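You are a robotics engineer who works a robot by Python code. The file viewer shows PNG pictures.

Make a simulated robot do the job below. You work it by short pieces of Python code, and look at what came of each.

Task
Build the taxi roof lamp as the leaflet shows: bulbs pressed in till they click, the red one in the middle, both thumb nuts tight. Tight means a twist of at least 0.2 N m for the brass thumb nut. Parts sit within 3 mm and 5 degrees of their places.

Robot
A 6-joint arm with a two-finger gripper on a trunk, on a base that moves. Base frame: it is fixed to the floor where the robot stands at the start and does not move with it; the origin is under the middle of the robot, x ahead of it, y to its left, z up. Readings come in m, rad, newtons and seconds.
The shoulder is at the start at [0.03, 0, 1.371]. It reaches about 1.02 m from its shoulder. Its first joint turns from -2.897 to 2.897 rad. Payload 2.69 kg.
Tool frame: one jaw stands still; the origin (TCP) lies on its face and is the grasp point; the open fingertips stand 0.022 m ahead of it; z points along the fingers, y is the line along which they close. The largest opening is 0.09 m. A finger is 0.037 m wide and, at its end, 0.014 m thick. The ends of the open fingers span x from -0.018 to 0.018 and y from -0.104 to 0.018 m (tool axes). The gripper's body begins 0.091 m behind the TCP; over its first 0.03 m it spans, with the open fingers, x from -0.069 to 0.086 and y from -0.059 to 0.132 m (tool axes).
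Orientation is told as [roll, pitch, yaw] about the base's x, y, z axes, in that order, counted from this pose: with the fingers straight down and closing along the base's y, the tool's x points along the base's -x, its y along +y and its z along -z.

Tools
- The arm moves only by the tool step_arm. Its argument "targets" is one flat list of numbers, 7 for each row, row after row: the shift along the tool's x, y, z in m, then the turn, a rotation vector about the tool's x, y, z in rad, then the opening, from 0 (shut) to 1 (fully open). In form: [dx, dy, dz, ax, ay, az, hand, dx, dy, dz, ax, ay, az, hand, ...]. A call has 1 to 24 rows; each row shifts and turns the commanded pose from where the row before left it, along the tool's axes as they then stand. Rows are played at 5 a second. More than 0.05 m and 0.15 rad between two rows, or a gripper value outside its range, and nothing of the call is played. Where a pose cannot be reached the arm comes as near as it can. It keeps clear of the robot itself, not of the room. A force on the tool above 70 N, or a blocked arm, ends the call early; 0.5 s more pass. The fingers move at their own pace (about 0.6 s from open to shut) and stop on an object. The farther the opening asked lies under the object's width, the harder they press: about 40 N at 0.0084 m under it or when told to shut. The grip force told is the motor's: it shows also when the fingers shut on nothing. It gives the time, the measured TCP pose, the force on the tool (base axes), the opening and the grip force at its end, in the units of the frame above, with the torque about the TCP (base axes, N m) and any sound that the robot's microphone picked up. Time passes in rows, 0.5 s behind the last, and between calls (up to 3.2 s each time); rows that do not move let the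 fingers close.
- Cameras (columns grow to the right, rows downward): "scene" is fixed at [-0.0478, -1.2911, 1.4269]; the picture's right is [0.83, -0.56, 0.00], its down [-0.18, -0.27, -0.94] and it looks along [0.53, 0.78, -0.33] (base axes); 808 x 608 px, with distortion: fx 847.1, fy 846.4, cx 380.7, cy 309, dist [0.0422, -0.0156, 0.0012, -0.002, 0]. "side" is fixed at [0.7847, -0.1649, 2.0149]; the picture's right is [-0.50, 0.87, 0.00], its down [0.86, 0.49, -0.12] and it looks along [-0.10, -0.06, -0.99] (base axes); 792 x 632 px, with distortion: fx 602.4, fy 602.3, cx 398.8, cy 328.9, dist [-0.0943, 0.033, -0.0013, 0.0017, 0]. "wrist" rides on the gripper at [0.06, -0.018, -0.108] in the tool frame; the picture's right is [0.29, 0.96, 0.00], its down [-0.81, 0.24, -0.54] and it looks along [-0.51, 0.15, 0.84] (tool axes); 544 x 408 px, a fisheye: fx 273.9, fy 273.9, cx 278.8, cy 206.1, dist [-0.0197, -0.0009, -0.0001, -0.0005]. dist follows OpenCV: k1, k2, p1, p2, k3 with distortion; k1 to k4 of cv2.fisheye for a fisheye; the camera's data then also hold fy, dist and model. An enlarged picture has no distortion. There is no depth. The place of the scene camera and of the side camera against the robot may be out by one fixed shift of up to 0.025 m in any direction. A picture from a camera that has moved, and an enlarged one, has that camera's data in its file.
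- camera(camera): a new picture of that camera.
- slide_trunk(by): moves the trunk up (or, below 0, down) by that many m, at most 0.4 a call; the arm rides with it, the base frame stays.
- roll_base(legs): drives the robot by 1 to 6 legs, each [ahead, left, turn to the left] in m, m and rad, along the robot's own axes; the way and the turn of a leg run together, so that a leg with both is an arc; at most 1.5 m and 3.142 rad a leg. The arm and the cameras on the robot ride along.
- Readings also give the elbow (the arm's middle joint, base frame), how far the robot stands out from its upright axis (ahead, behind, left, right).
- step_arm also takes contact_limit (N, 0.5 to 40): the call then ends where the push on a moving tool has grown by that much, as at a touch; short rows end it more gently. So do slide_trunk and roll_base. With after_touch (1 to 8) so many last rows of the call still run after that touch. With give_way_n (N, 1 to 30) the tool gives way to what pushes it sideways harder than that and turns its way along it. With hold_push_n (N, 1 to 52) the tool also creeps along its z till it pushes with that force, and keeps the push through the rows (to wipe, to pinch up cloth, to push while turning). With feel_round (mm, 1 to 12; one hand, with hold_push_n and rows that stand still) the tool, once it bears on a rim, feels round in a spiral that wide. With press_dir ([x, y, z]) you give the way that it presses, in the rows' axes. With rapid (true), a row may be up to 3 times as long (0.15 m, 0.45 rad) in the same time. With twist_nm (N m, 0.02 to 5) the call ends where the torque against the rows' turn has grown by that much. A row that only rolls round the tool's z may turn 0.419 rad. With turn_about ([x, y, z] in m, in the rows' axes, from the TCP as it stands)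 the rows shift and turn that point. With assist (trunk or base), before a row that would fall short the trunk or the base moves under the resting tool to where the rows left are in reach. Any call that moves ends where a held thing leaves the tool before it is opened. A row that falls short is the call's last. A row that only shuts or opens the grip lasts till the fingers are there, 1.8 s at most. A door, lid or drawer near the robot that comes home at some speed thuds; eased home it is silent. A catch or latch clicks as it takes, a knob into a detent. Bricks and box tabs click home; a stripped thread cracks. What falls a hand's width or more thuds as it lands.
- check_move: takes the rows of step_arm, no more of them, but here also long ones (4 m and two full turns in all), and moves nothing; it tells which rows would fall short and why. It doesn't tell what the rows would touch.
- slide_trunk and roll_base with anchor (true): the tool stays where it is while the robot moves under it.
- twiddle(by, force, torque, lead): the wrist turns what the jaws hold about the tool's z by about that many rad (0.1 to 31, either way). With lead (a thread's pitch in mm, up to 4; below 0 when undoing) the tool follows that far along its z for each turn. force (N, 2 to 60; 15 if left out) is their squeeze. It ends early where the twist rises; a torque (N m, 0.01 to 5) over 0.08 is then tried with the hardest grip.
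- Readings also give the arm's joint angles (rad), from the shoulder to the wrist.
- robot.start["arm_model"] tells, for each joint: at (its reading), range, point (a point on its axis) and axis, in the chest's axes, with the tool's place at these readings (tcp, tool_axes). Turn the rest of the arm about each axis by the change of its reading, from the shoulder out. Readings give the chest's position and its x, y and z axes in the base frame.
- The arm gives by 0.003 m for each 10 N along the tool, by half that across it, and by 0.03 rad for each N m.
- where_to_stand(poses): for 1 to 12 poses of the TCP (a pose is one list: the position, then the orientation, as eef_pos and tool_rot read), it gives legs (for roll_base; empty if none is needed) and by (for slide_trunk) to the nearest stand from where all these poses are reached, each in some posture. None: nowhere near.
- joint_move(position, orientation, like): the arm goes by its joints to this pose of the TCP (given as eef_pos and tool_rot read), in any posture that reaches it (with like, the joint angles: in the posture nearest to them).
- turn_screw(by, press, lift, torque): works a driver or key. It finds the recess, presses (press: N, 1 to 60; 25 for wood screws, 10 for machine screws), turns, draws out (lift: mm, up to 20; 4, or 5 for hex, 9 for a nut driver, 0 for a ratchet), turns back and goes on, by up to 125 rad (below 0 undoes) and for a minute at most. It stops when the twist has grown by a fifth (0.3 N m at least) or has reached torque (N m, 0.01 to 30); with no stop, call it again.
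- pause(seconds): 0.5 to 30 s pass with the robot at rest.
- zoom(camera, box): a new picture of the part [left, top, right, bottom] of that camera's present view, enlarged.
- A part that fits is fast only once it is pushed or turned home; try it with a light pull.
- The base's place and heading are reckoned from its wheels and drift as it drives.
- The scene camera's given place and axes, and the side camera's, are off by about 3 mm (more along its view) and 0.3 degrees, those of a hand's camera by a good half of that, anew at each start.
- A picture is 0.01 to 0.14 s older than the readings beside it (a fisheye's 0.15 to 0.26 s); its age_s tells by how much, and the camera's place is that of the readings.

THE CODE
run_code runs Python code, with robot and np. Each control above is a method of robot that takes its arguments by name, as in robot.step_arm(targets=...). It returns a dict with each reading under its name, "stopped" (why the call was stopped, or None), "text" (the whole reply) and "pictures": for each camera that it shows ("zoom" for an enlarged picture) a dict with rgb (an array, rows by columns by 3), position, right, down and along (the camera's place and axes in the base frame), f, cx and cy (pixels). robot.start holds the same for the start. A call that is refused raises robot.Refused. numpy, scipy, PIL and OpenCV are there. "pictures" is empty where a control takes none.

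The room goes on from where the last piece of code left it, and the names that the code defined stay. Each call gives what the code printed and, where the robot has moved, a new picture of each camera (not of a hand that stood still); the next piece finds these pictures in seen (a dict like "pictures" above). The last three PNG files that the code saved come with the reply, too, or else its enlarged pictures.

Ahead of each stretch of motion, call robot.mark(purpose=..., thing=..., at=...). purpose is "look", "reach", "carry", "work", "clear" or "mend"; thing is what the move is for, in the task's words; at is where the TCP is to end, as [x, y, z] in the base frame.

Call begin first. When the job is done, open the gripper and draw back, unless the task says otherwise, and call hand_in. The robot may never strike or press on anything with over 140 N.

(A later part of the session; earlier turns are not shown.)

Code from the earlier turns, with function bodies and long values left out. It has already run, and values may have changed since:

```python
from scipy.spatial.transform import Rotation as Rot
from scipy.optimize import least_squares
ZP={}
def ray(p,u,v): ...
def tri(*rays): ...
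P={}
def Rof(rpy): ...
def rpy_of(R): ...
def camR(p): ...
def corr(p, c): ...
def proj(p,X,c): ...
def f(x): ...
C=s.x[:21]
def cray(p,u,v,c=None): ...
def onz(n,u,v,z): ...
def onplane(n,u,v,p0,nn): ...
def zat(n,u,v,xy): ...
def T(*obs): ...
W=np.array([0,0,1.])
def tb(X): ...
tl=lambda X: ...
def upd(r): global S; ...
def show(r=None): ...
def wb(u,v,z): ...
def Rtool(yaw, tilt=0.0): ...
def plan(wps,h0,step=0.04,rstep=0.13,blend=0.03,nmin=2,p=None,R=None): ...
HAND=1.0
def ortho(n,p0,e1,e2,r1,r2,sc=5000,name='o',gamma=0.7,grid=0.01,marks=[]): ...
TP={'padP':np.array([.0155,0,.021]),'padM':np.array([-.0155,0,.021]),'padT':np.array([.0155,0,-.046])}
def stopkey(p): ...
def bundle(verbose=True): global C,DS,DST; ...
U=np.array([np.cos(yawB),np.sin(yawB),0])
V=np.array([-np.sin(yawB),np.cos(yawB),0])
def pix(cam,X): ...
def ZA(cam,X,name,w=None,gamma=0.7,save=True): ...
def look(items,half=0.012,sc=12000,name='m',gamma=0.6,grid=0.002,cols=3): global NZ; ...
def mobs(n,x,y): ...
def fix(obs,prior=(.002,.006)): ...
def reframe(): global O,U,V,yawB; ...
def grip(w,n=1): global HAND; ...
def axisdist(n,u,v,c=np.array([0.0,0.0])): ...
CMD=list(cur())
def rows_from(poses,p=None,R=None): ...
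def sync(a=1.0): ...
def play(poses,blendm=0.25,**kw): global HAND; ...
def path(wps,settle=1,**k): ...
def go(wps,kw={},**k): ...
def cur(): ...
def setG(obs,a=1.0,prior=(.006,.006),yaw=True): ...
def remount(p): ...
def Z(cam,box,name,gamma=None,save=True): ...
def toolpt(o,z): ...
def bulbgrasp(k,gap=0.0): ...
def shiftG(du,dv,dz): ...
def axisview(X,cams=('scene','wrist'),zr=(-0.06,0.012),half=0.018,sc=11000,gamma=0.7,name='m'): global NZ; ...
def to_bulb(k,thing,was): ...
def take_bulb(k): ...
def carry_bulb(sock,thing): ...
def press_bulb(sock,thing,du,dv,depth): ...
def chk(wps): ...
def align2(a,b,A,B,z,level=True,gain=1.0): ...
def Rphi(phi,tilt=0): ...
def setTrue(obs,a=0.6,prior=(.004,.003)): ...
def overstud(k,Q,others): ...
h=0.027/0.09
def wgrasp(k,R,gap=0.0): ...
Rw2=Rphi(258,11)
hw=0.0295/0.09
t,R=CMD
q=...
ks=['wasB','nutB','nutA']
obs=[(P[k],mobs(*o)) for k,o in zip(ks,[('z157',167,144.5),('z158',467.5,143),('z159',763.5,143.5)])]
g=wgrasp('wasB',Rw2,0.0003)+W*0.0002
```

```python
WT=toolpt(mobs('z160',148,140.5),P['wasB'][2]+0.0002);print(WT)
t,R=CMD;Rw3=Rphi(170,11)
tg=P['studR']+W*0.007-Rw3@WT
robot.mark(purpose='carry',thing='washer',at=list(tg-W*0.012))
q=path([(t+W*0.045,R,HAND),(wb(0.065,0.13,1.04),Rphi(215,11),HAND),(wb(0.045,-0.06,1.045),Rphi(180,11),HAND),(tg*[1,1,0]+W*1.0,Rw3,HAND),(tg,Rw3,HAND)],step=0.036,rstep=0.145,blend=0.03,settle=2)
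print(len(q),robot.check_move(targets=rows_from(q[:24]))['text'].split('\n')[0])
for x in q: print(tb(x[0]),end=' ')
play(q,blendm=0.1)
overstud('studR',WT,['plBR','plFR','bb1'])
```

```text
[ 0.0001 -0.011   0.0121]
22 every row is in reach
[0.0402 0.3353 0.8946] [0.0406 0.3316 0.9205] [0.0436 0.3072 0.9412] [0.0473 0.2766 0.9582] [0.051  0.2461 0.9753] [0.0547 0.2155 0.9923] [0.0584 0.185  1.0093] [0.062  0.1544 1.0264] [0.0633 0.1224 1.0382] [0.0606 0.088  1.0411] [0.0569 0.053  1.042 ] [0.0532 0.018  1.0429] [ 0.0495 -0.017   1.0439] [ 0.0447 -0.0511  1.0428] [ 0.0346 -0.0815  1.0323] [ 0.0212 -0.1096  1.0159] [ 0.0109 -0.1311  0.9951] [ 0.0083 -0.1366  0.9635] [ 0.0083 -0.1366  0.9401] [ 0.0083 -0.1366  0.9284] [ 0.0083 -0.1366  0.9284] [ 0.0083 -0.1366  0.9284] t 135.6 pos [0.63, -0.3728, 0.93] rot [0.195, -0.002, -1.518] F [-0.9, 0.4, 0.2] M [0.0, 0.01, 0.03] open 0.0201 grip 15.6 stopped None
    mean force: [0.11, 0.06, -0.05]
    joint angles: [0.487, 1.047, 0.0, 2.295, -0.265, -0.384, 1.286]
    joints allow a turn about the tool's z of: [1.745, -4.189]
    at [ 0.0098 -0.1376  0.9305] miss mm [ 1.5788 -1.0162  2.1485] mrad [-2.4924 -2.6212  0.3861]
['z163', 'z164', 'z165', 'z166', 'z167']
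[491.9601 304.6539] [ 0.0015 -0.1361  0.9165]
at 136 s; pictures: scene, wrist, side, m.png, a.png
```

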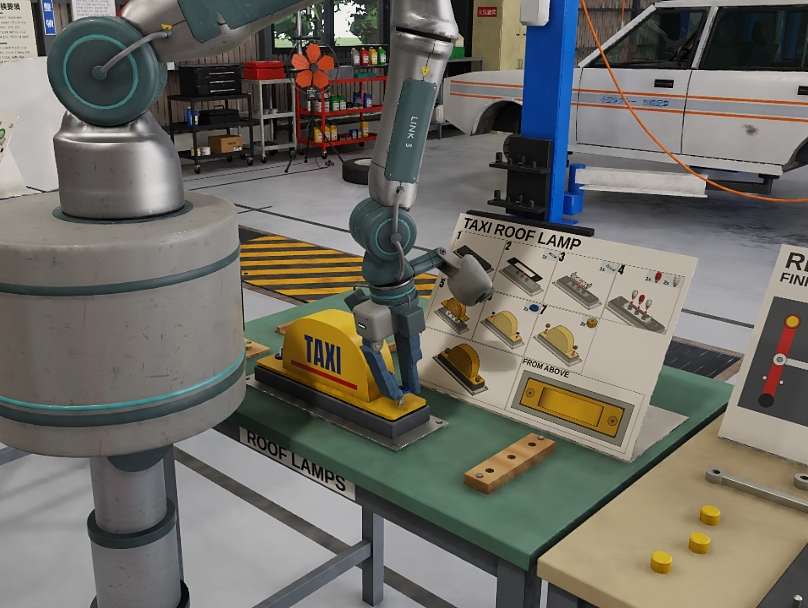

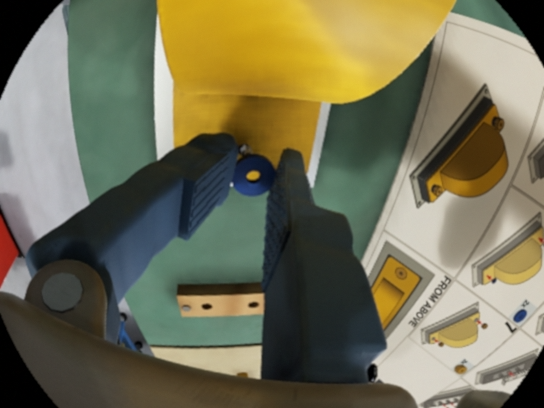

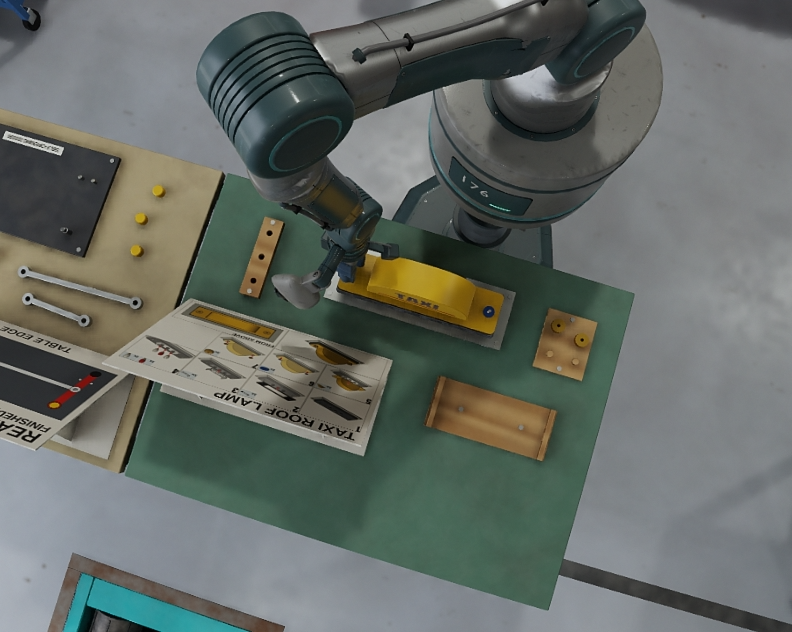

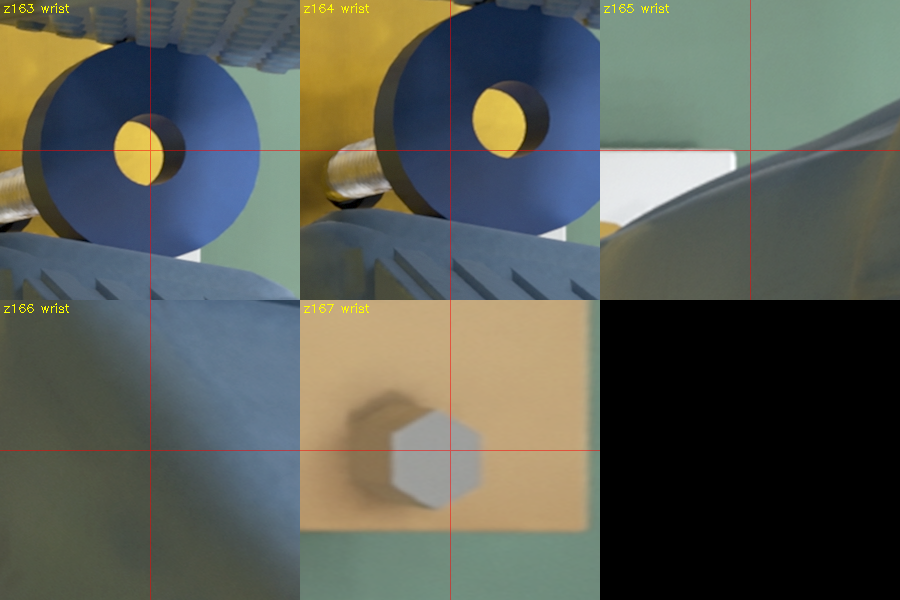

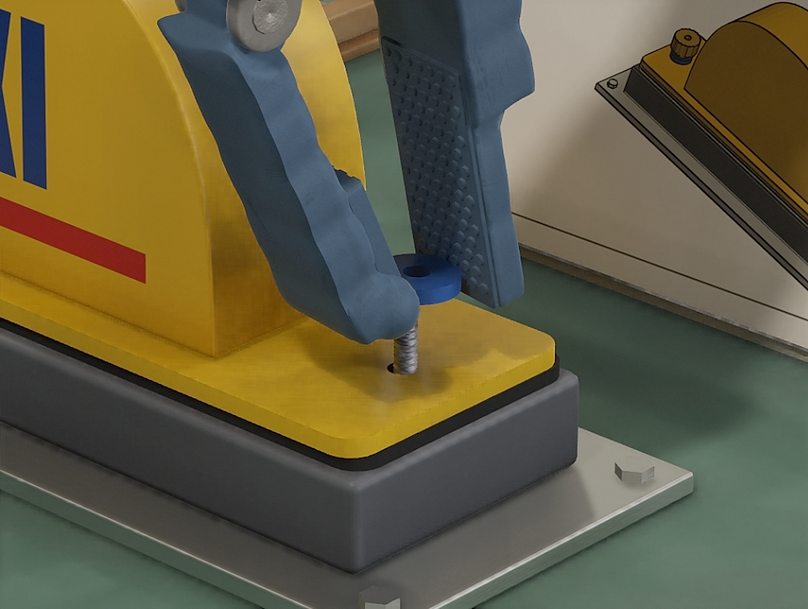

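```python
def fix(obs,prior=(.002,.006)):
    """obs: (world point,hand picture obs) or (tool point, fixed picture obs)"""
    t,R=ZP[obs[0][1][0]]['tcp']
    def f(x):
        dR=Rot.from_rotvec(x[3:]).as_matrix();r=[x[:3]/prior[0],x[3:]/prior[1]]
        for X,(n,u,v) in obs:
            if ZP[n]['cam']=='wrist': r.append((proj(ZP[n],t+dR.T@(X-t-x[:3]),C)-[u,v])/1.5)
            else: r.append((proj(ZP[n],t+x[:3]+dR@R@X,C)-[u,v])/1.0)
        return np.concatenate(r)
    s=least_squares(f,np.zeros(6),x_scale=.001);x=s.x
    print('fix dt(uvz) mm',np.array([x[:3]@U,x[:3]@V,x[2]])*1000,'dr mrad',np.array([x[3:]@U,x[3:]@V,x[5]])*1000,'cost',round(s.cost,1))
    return t+x[:3],Rot.from_rotvec(x[3:]).as_matrix()@R
obs=[(P['plBR'],mobs('z165',736,150)),(P['bb1'],mobs('z167',437,460)),(WT,('a',417,272)),(TP['padM'],('a',497,308))]
t,R=setTrue(obs);e=t+R@WT-P['studR'];print(e@U,e@V,e[2])
t2=CMD[0]-e*[0.9,0.9,1]+W*0.0058
go([(t2,CMD[1],HAND)],step=0.004,nmin=2,settle=1,kw=dict(blendm=0))
overstud('studR',WT,['plBR','bb1'])
```

```text
fix dt(uvz) mm [-0.0971 -1.5669 -0.0873] dr mrad [ 0.6645 -0.7582  3.5664] cost 3.6
true [ 0.0098 -0.1392  0.9304] cmd [ 0.0084 -0.1367  0.9286]
0.0015229245342166153 -0.0026415300492795292 0.00903007922078558
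t 136.7 pos [0.6271, -0.3705, 0.9276] rot [0.193, -0.001, -1.514] F [-0.9, -0.3, 0.5] M [0.03, 0.0, 0.03] open 0.0201 grip 15.4 stopped None
    joint angles: [0.485, 1.058, 0.0, 2.295, -0.26, -0.393, 1.283]
    joints allow a turn about the tool's z of: [1.745, -4.189]
    at [ 0.0075 -0.1357  0.9281] miss mm [-0.8987  1.1429  0.865 ] mrad [-0.9104 -0.5646  4.3449]
['z168', 'z169', 'z170', 'z171']
[479.4995 314.3951] [-0.0009 -0.1341  0.9141]
at 137 s; pictures: scene, wrist, side, m.png, a.png
```

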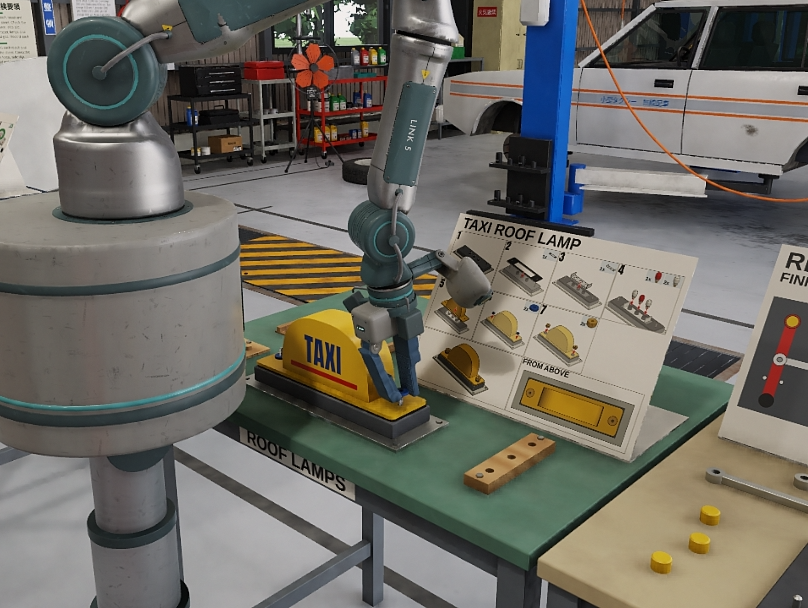

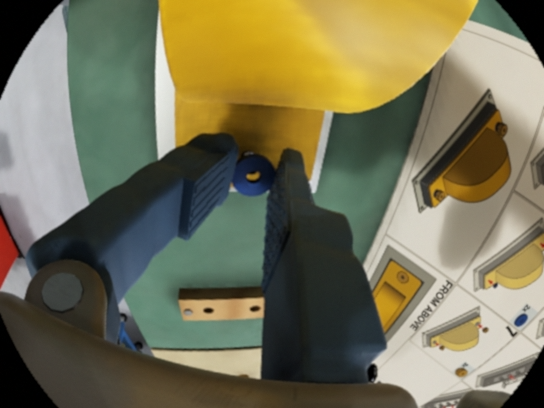

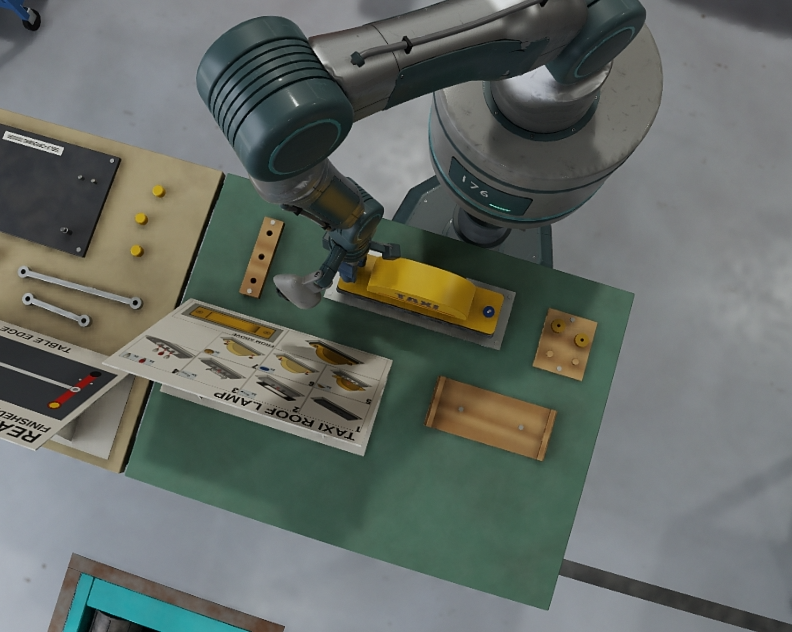

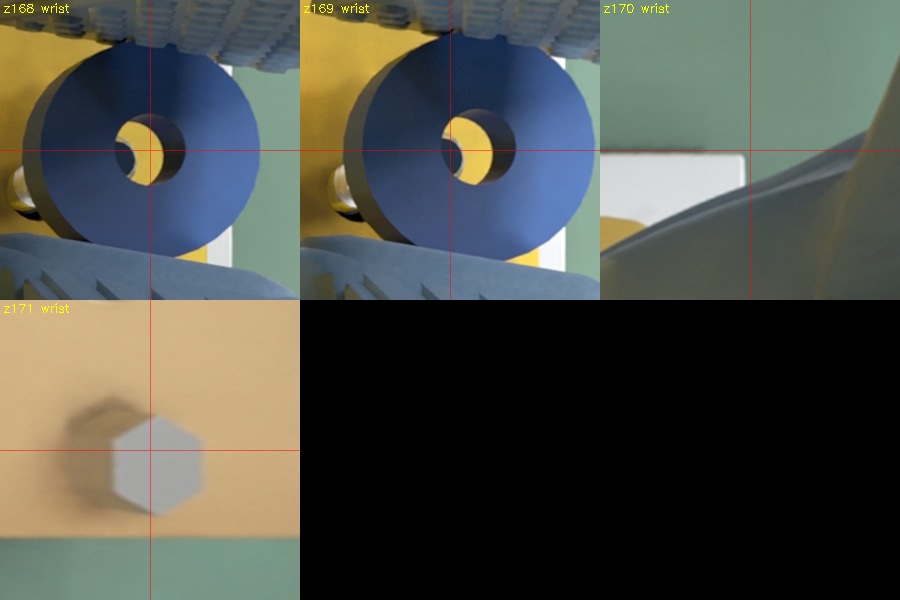

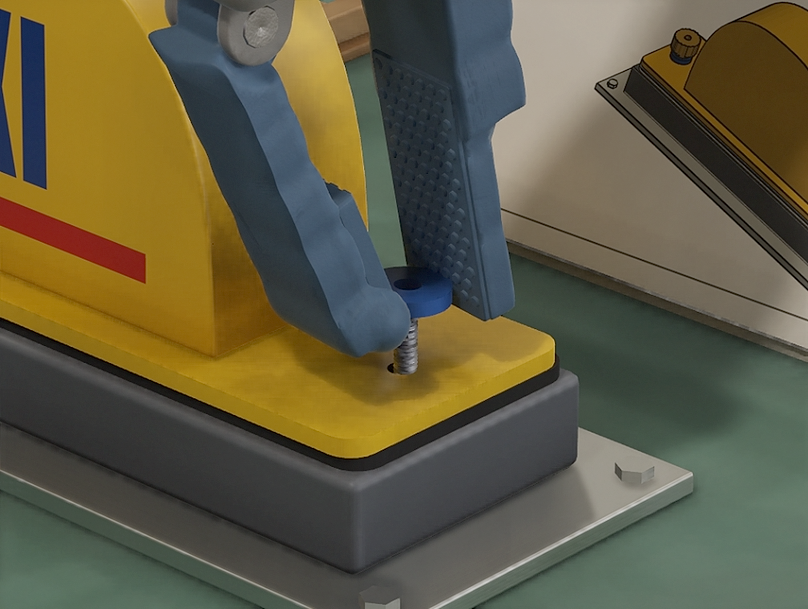

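```python
obs=[(P['plBR'],mobs('z170',745,154)),(P['bb1'],mobs('z171',158,466)),(P['studR'],mobs('z169',441.5,157)),(WT,('a',407.5,285)),(TP['padM'],('a',488,320))]
t,R=setTrue(obs);e=t+R@WT-P['studR'];print(e@U,e@V,e[2])
assert np.linalg.norm(e[:2])<0.0015
t,R=CMD;t2=t-e*[0.7,0.7,0];D=e[2]+0.0058
play([(t2-W*d*D,R,HAND) for d in (0.1,0.25,0.45,0.65,0.85,1)],contact_limit=3,blendm=0)
t,R=cur();print(look([('wrist',t+R@WT)],half=0.015,sc=10000,gamma=0.6,cols=1));ZA('scene',P['studR'],'a',None,0.6);
```

```text
fix dt(uvz) mm [ 0.9396 -1.5334 -1.2362] dr mrad [1.3159 0.0616 1.5066] cost 2.1
true [ 0.0084 -0.1372  0.9268] cmd [ 0.0084 -0.1368  0.9272]
0.00015354307696526876 -0.0006432100166713997 0.005453701411408218
t 138.4 pos [0.6266, -0.3704, 0.9169] rot [0.193, -0.001, -1.514] F [-0.6, -1.4, 0.2] M [0.0, -0.02, -0.03] open 0.0201 grip 15.5 stopped None
    joint angles: [0.485, 1.087, 0.0, 2.279, -0.251, -0.407, 1.274]
    joints allow a turn about the tool's z of: [1.745, -4.189]
    at [ 0.0076 -0.1364  0.9166] miss mm [-0.733   0.3731  1.0482] mrad [-0.9104 -0.5646  4.3449]
['z172']
at 138 s; pictures: scene, wrist, side, m.png, a.png
```

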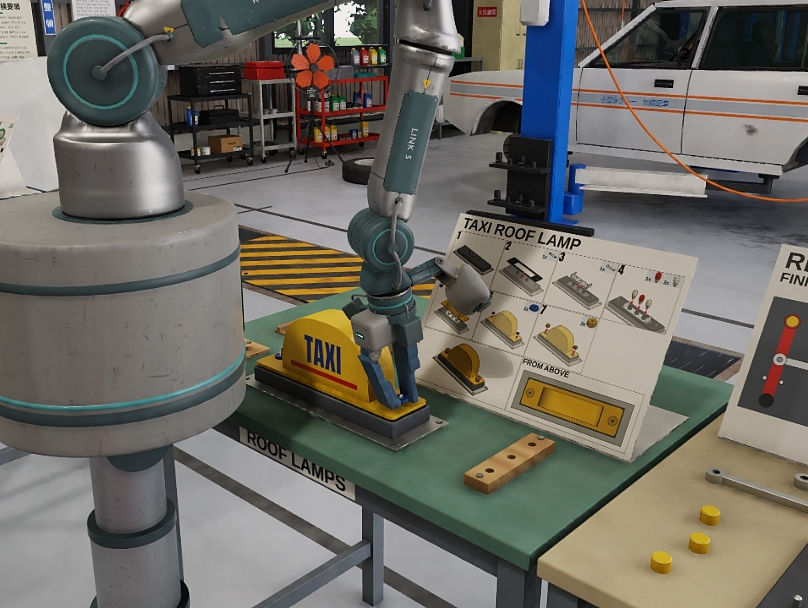

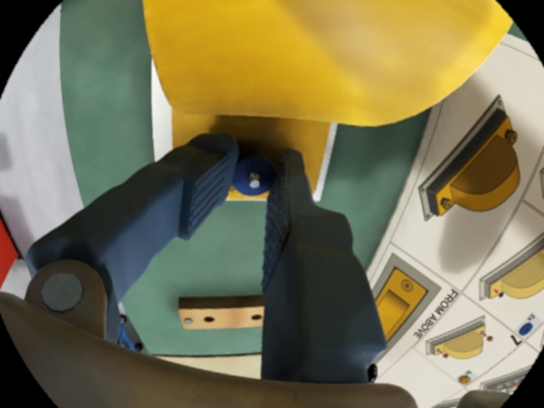

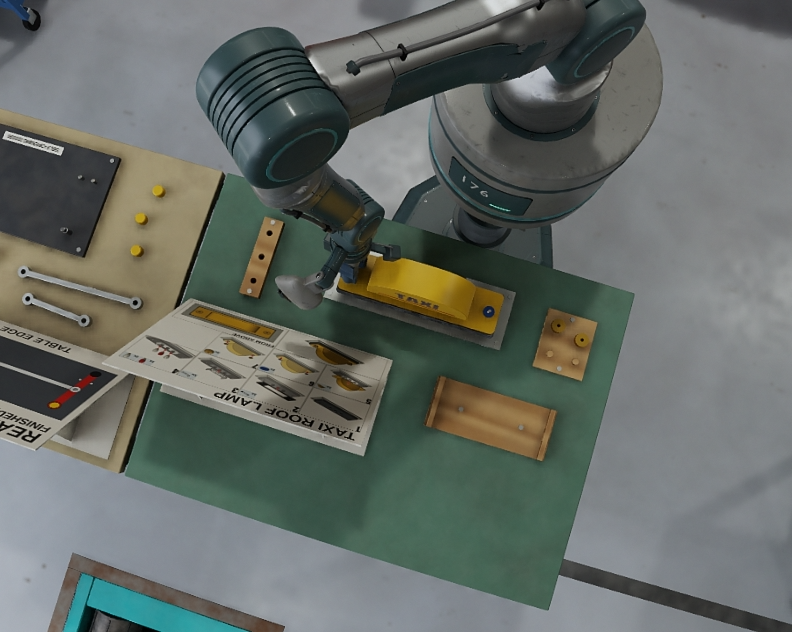

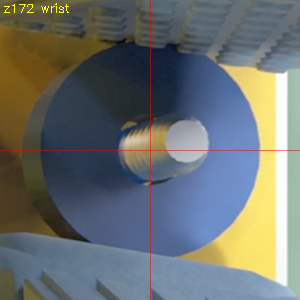

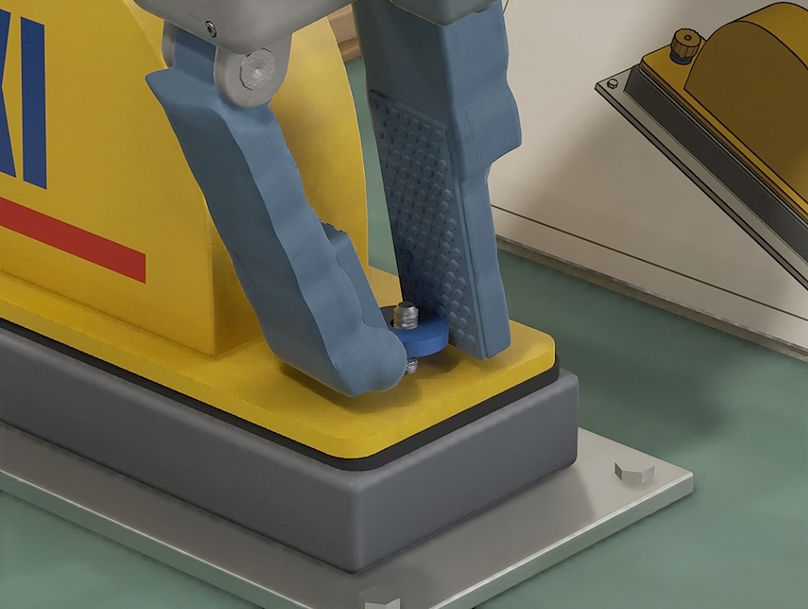

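```python
t,R=CMD;h=0.027/0.09;hn=0.038/0.09
robot.mark(purpose='clear',thing='washer',at=list(t+W*0.08))
play([(t,R,h),(t+U*0.0015+W*0.0005,R,h)],blendm=0)
ZA('scene',P['studR'],'b',None,0.6)
def ngrasp(k,R,gap=0.0): return P[k]+R[:,1]*(0.0135+gap)+W*0.0063
Rn=Rphi(215)
g=ngrasp('nutA',Rn,0.003);t,R=CMD
robot.mark(purpose='reach',thing='brass thumb nut',at=list(ngrasp('nutA',Rn)))
q=path([(t*[1,1,0]+W*1.0,R,h),(wb(0.03,-0.06,1.045),Rphi(180,7),hn),(wb(0.03,0.11,1.04),Rphi(198,2),hn),(g*[1,1,0]+W*0.95,Rn,hn),(g+W*0.021,Rn,hn)],step=0.04,rstep=0.145,blend=0.03,settle=2)
print(len(q),robot.check_move(targets=rows_from(q[:24]))['text'].split('\n')[0])
play(q,blendm=0.1)
ks=['nutA','nutB','trayBolt']
print(look([('wrist',P[k]) for k in ks],half=0.015,sc=10000,gamma=0.8));ZA('scene',P['studR'],'a',None,0.6);
```

```text
t 139.5 pos [0.6283, -0.3697, 0.9166] rot [0.191, -0.001, -1.514] F [-0.3, 0.6, 0.5] M [-0.01, 0.0, 0.03] open 0.0266 grip 0.0 stopped None
    joint angles: [0.483, 1.086, 0.0, 2.276, -0.253, -0.4, 1.278]
    joints allow a turn about the tool's z of: [1.745, -4.189]
    at [ 0.0094 -0.1361  0.9163] miss mm [-0.4191  0.6726  0.2482] mrad [-0.5674  1.4057  4.3437]
19 every row is in reach
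t 144.3 pos [0.5194, 0.0377, 0.8968] rot [-0.001, -0.003, -0.736] F [-0.1, 0.1, 0.4] M [-0.01, 0.02, -0.01] open 0.0363 grip 0.0 stopped None
    mean force: [0.01, 0.19, -0.06]
    joint angles: [-0.824, 1.122, 0.0, 2.229, 0.014, -0.213, 1.548]
    joints allow a turn about the tool's z of: [1.396, -4.538]
    at [-0.005   0.2854  0.8965] miss mm [-0.792   1.1803 -2.135 ] mrad [-3.0324 -0.897  -3.0166]
['z173', 'z174', 'z175']
at 144 s; pictures: scene, wrist, side, b.png, m.png, a.png
```

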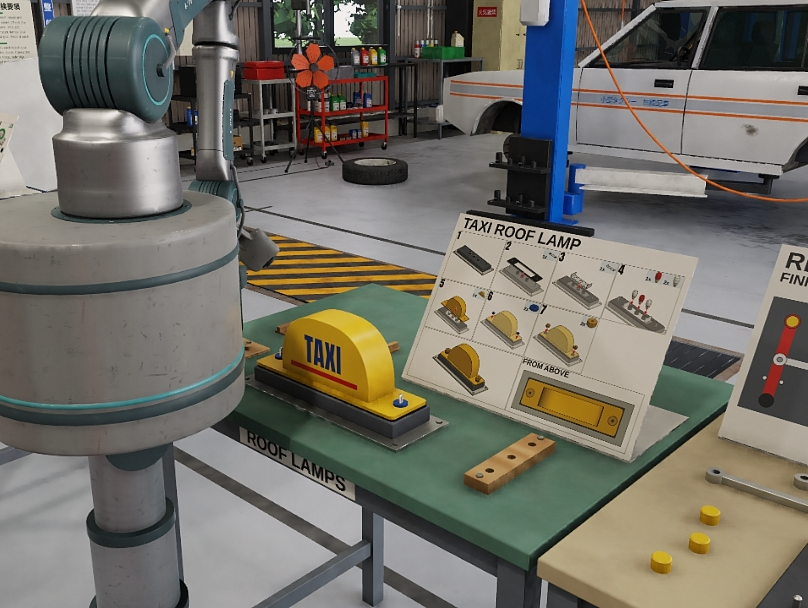

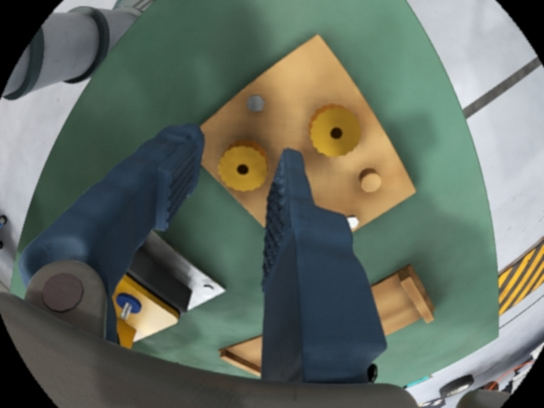

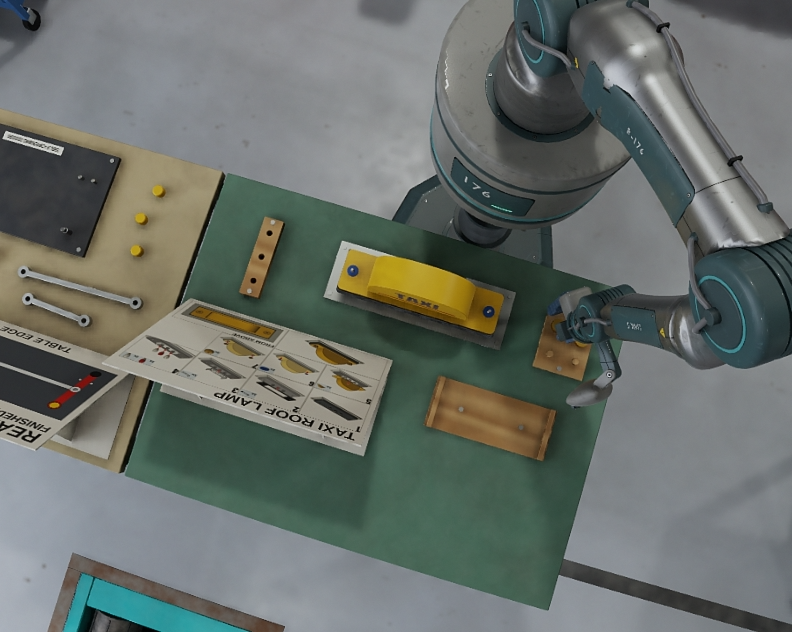

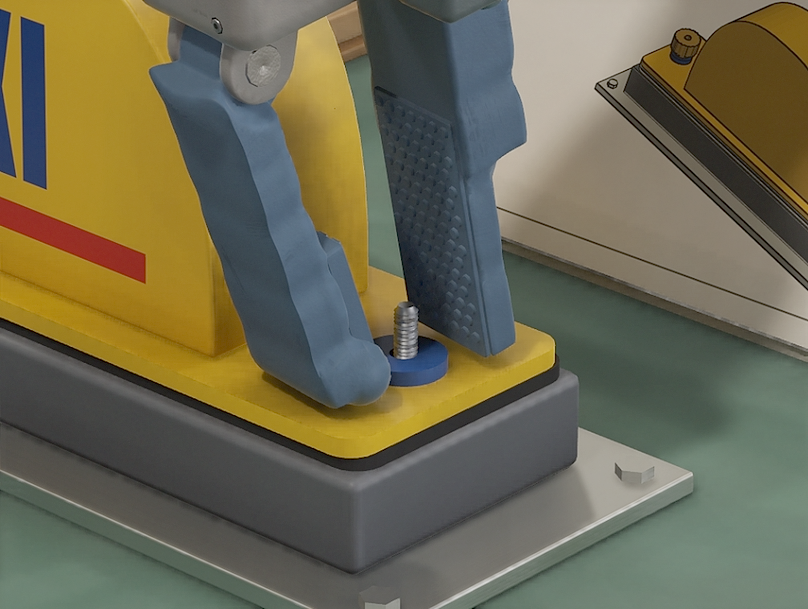

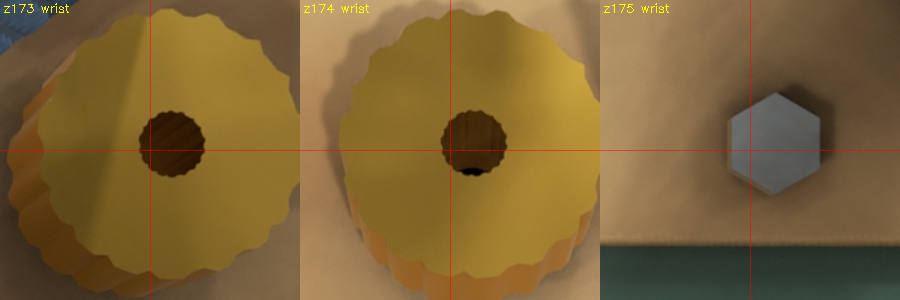

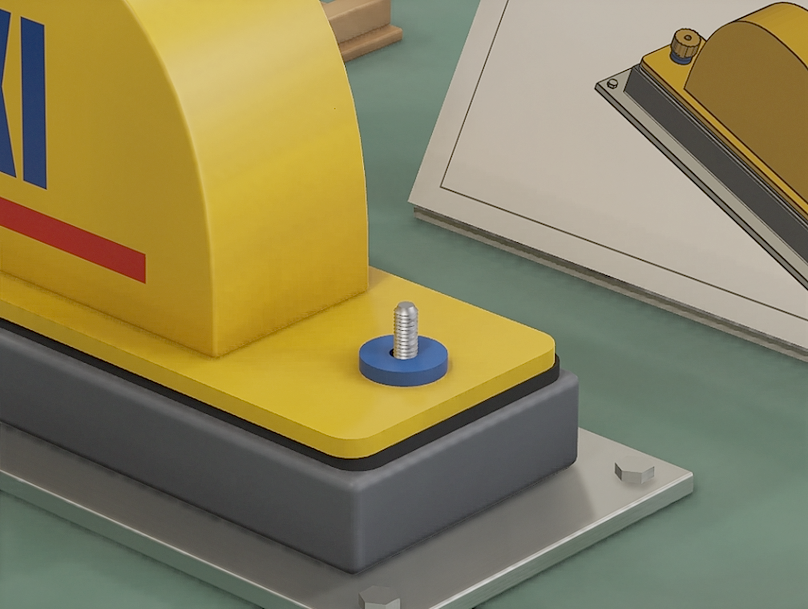

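```python
obs=[(P[k],mobs(*o)) for k,o in zip(ks,[('z173',172,144),('z174',474,143),('z175',776,143.5)])]
setTrue(obs)
g=ngrasp('nutA',Rn,0.0003)
go([(ngrasp('nutA',Rn,0.002)+W*0.006,Rn,HAND),(g,Rn,HAND)],step=0.008,blend=0.003,settle=0,kw=dict(contact_limit=4,blendm=0))
if abs(cur()[0][2]-g[2])<0.0025: grip(0.0205,1)
print(look([('wrist',P[k]) for k in ks],half=0.015,sc=10000,gamma=0.8))
ZA('wrist',P['nutA'],'b',130,0.6);
```

```text
fix dt(uvz) mm [-0.744   2.451   0.3165] dr mrad [-0.0143 -0.2665 -0.4021] cost 1.6
true [-0.0058  0.2878  0.8968] cmd [-0.0043  0.2843  0.8984]
t 145.6 pos [0.5193, 0.0322, 0.8795] rot [-0.001, -0.005, -0.736] F [-1.3, 0.3, -0.1] M [0.03, 0.03, -0.01] open 0.0363 grip 0.1 stopped None
    joint angles: [-0.81, 1.173, 0.0, 2.206, 0.012, -0.239, 1.538]
    joints allow a turn about the tool's z of: [1.396, -4.538]
    at [-0.0068  0.2815  0.8794] miss mm [-0.3617 -1.1369  1.7549] mrad [-4.6724 -2.0417 -3.0176]
t 146.7 pos [0.5188, 0.0322, 0.8794] rot [0.007, -0.003, -0.732] F [-0.2, 0.4, 1.3] M [0.01, -0.04, -0.01] open 0.0251 grip 23.6 stopped None
    mean force: [-0.21, 0.04, 0.63]
    joint angles: [-0.81, 1.173, 0.0, 2.208, 0.005, -0.248, 1.541]
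    joints allow a turn about the tool's z of: [1.396, -4.538]
['z176', 'z177', 'z178']
at 147 s; pictures: scene, wrist, side, m.png, b.png
```

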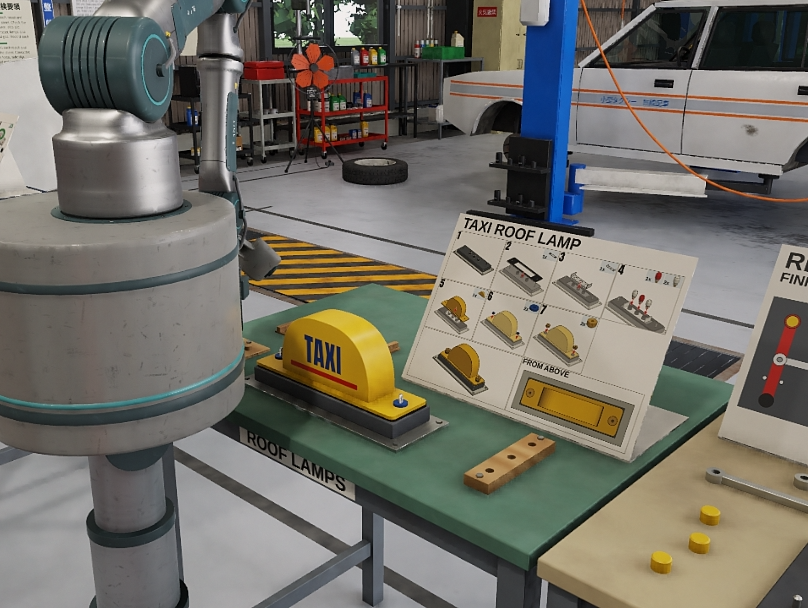

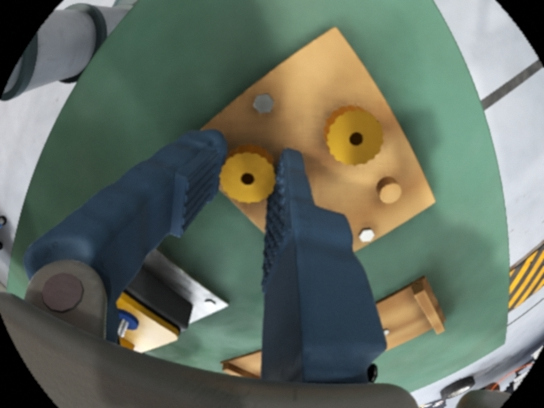

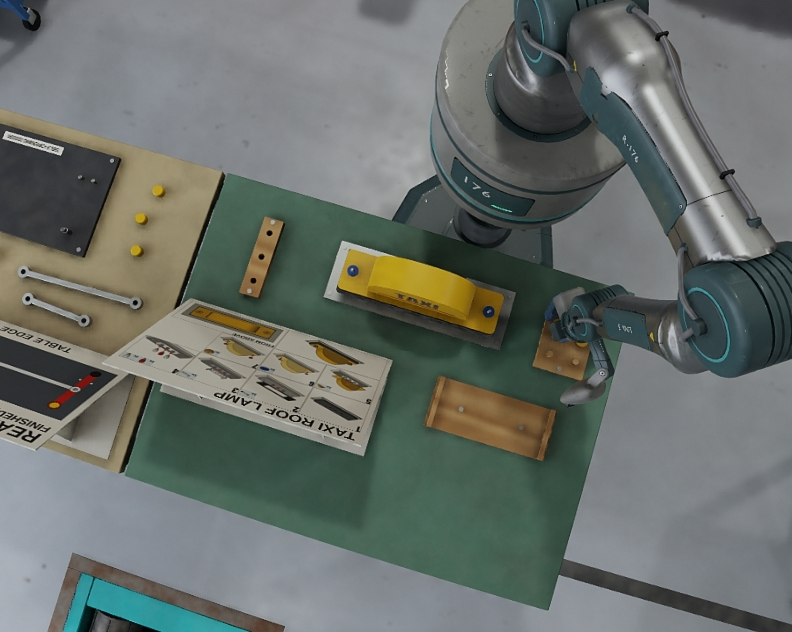

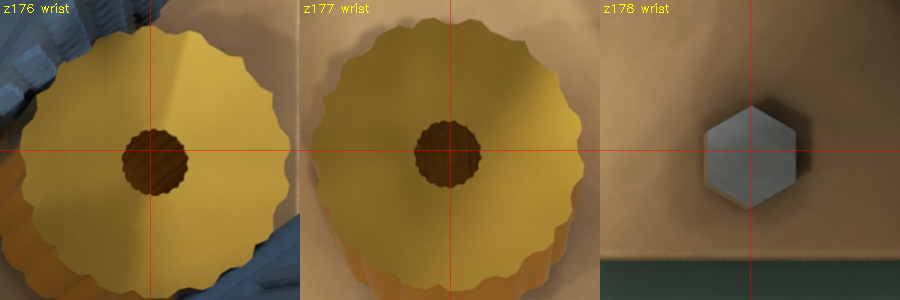

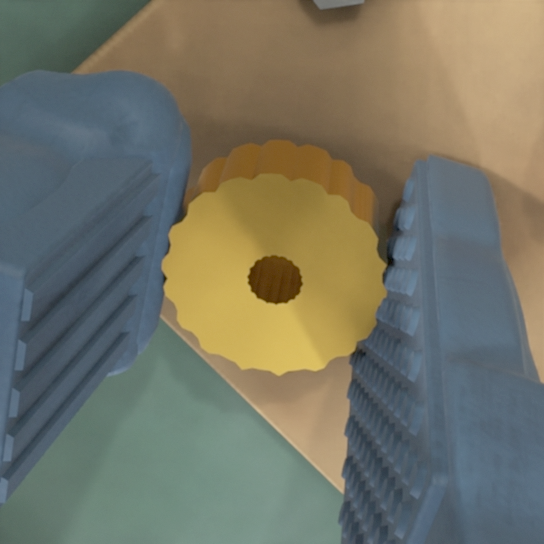

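```python
obs=[(P[k],mobs(*o)) for k,o in zip(ks[1:],[('z177',448,154),('z178',751,157)])]
t,R=setTrue(obs,a=0.4);t0,R0_=ZP['z176']['tcp']
NT=toolpt(mobs('z176',155,162),P['nutA'][2]-(t-t0)[2]);print(NT)
NB=NT+[0,0,0.0162]
t,R=CMD;R1=Rphi(330)
tg=P['studR']+W*0.004-R1@NB
robot.mark(purpose='carry',thing='brass thumb nut',at=list(tg-W*0.005))
q=path([(t+W*0.05,R,HAND),(wb(0.025,0.12,1.04),Rphi(255),HAND),(wb(0.02,-0.06,1.045),Rphi(305),HAND),(tg*[1,1,0]+W*1.005,R1,HAND),(tg,R1,HAND)],step=0.036,rstep=0.145,blend=0.025,settle=2)
print(len(q),robot.check_move(targets=rows_from(q[:24]))['text'].split('\n')[0])
for x in q: print(tb(x[0]),end=' ')
```

```text
fix dt(uvz) mm [ 0.8311 -0.1319 -1.0733] dr mrad [ 0.2651 -0.0288 -0.7569] cost 0.2
true [-0.0065  0.2815  0.8782] cmd [-0.0065  0.2826  0.8776]
[ 0.0012 -0.0139  0.0068]
22 every row is in reach
[-0.0065  0.2815  0.8924] [-0.006   0.279   0.9194] [-0.0021  0.2588  0.9439] [0.0035 0.2301 0.9638] [0.0091 0.2013 0.9837] [0.0148 0.1726 1.0036] [0.0204 0.1438 1.0235] [0.0242 0.1149 1.0382] [0.024  0.0855 1.041 ] [0.0232 0.0561 1.0418] [0.0224 0.0267 1.0426] [ 0.0216 -0.0027  1.0434] [ 0.0208 -0.0322  1.0442] [ 0.018  -0.0601  1.0422] [ 0.0092 -0.0831  1.0312] [-0.0011 -0.105   1.0181] [-0.0096 -0.1231  1.0012] [-0.0115 -0.127   0.9698] [-0.0115 -0.127   0.9462] [-0.0115 -0.127   0.9344] [-0.0115 -0.127   0.9344] [-0.0115 -0.127   0.9344]
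at 147 s; pictures: scene, wrist, side
```

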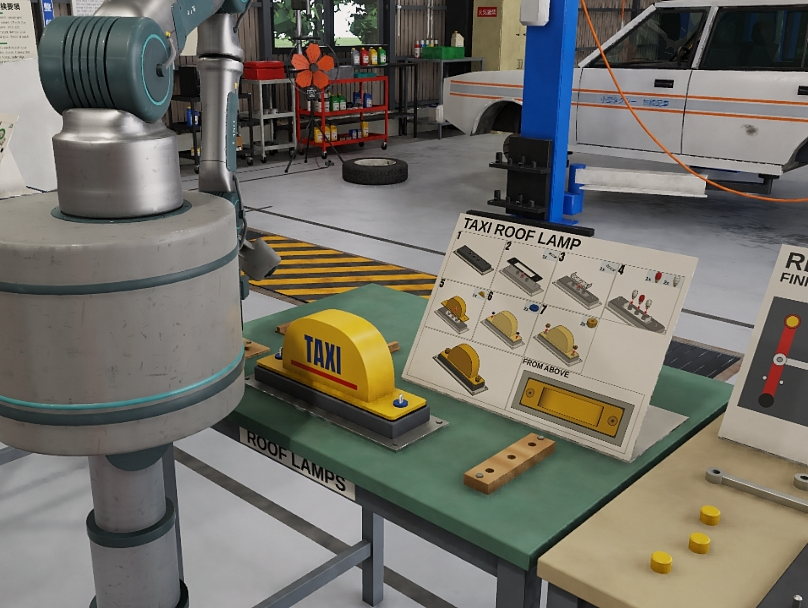

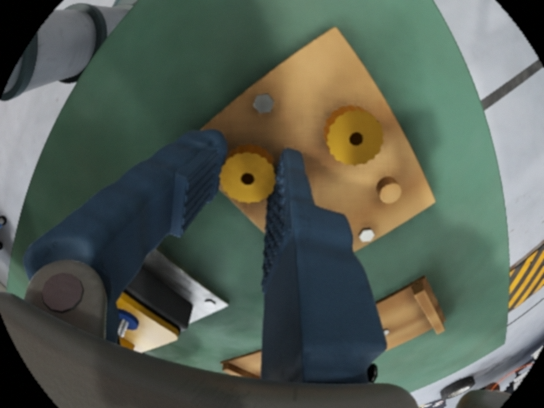

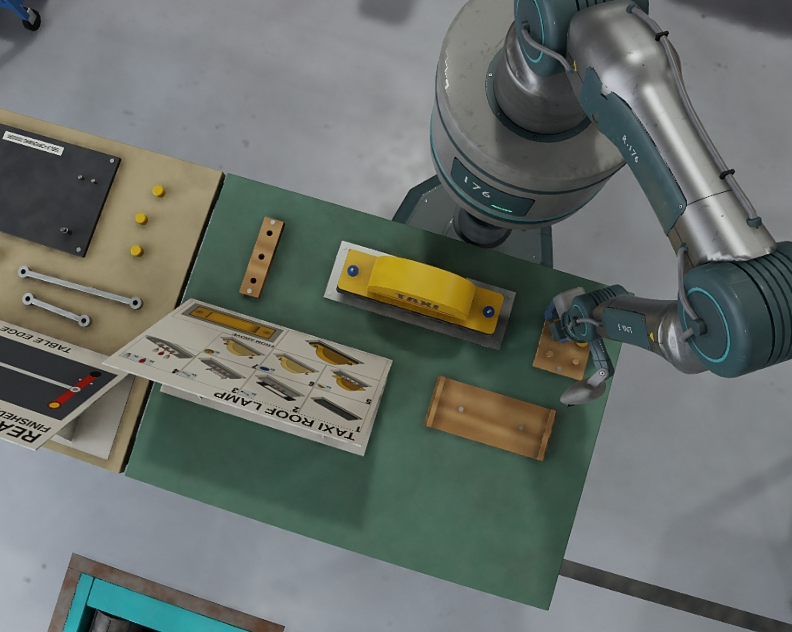

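```python
play(q,blendm=0.1)
overstud('studR',NT,['plBR','plFR','gb2','gb1'])
axisview(P['studR'],zr=(-0.035,0.025),name='n')
```

```text
t 151.8 pos [0.6078, -0.3685, 0.934] rot [-0.004, -0.002, 1.27] F [0.3, -0.5, -0.6] M [-0.02, 0.02, -0.02] open 0.0251 grip 24.0 stopped None
    mean force: [-0.01, -0.16, -0.69]
    joint angles: [0.442, 1.016, 0.0, 2.264, -0.014, -0.143, -1.695]
    joints allow a turn about the tool's z of: [4.712, -1.396]
    at [-0.0104 -0.1289  0.9335] miss mm [ 1.0639 -1.8624 -0.8765] mrad [-0.2772 -4.4635 -4.1477]
['z179', 'z180', 'z181', 'z182', 'z183', 'z184']
[341.294  268.2416] [ 0.001  -0.1369  0.9267]
{'scene': (np.float64(0.663201698287513), np.float64(-0.7484407173507855)), 'wrist': (np.float64(0.8976291411553807), np.float64(-0.4407515455998465))}
at 152 s; pictures: scene, wrist, side, m.png, a.png, n.png
```

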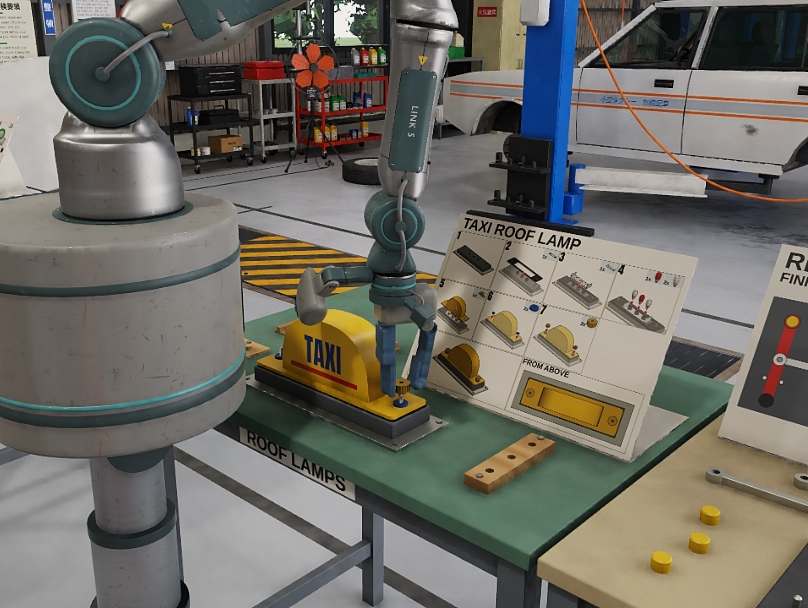

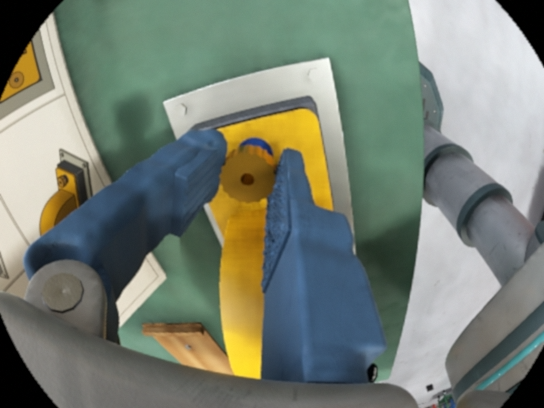

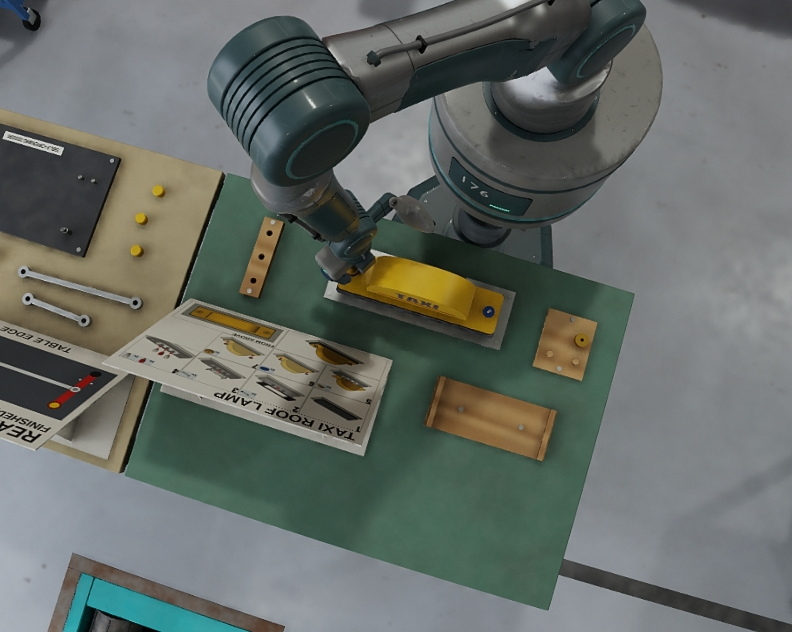

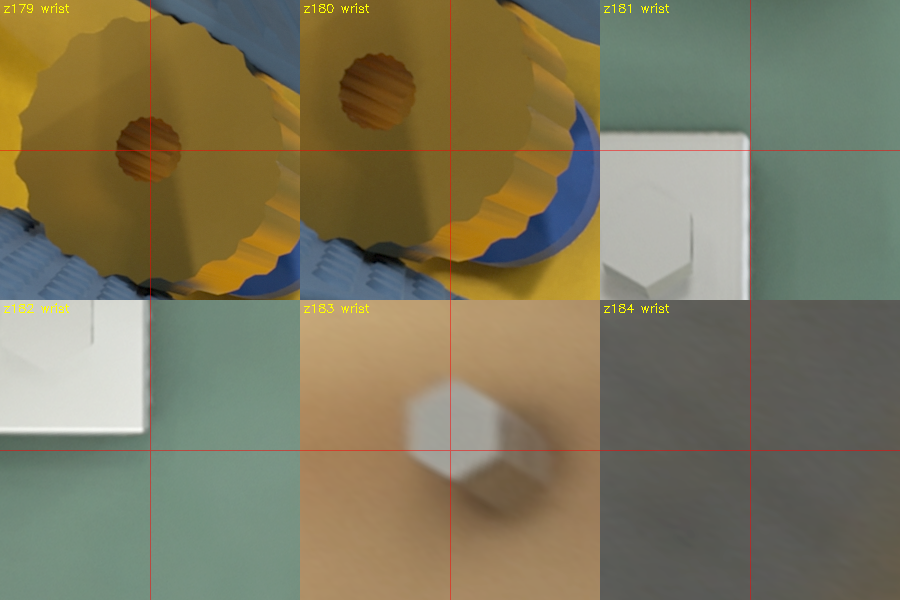

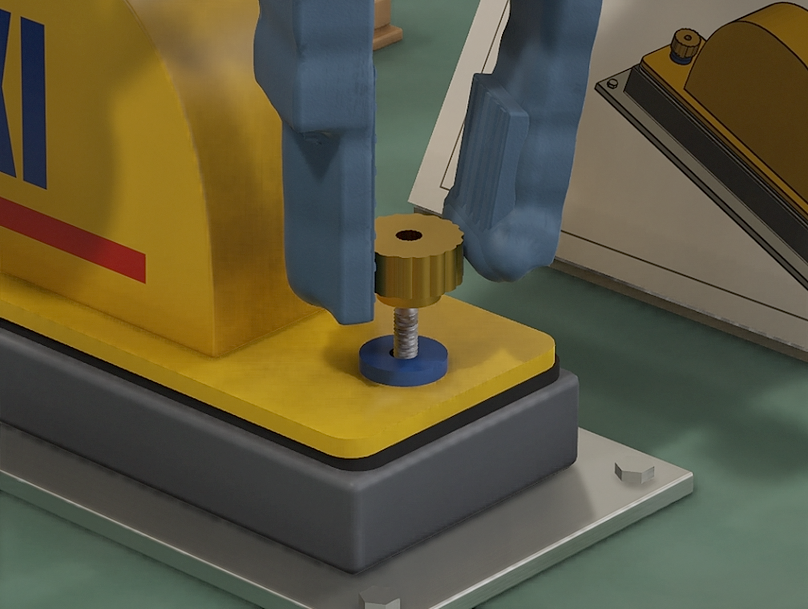

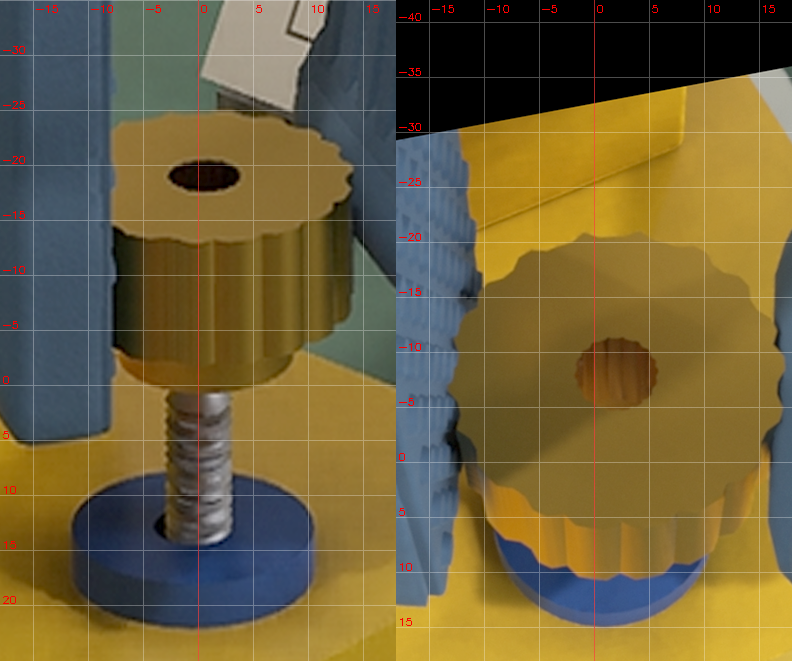

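```python
t0,R0_=cur();NT=toolpt(mobs('z179',149,149.5),(t0+R0_@NT)[2]);NB=NT+[0,0,0.0162]
obs=[(P['plBR'],mobs('z181',749,133)),(P['plFR'],mobs('z182',146,433)),(P['gb2'],mobs('z183',452,429)),(NT,('a',408.3,235.3))]
t,R=setTrue(obs);e=t+R@NB-P['studR'];print(NT,e@U,e@V,e[2],'z axis',R[:,2]@U,R[:,2]@V)
```

```text
fix dt(uvz) mm [-2.0511 -0.0399  0.2829] dr mrad [-1.9431 -1.6727  1.353 ] cost 2.0
true [-0.0125 -0.1289  0.9338] cmd [-0.0114 -0.1272  0.9343]
[ 0.0011 -0.0139  0.0068] -0.0008189194969105072 -0.0018849614347872736 0.0034943897694730275 z axis 0.0061373529344325144 -0.0022223596762492455
at 152 s; pictures: none, as the robot has not moved
```

```python
t2=CMD[0]-e*[0.9,0.9,0];R=CMD[1]
play([(t2-W*d,R,HAND) for d in (0.001,0.002,0.003,0.004,0.005,0.006,0.007)],contact_limit=3,blendm=0)
overstud('studR',NT,['plBR','plFR','gb2'])
axisview(P['studR'],zr=(-0.035,0.025),name='n')
```

```text
t 153.5 pos [0.6085, -0.3662, 0.9312] rot [-0.004, -0.002, 1.27] F [-0.5, 0.4, 0.3] M [0.03, 0.01, 0.02] open 0.0251 grip 23.3 stopped stopped in row 6: the force on the tool changed by as much as was asked; the commanded pose now lies on the row's line, as far along as the tool got
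    joint angles: [0.435, 1.025, 0.0, 2.258, -0.017, -0.147, -1.686]
    joints allow a turn about the tool's z of: [4.712, -1.396]
    stopped in row 6: the force on the tool changed by as much as was asked; the commanded pose now lies on the row's line, as far along as the tool got
    at [-0.0105 -0.1268  0.9308] miss mm [1.283  0.403  4.0868] mrad [-0.2495 -4.0172 -3.7329]
['z187', 'z188', 'z189', 'z190', 'z191']
[335.0712 275.5701] [ 0.001  -0.1348  0.9241]
{'scene': (np.float64(0.663201698287513), np.float64(-0.7484407173507855)), 'wrist': (np.float64(0.890545581679556), np.float64(-0.4548940172732776))}
at 154 s; pictures: scene, wrist, side, m.png, a.png, n.png
```

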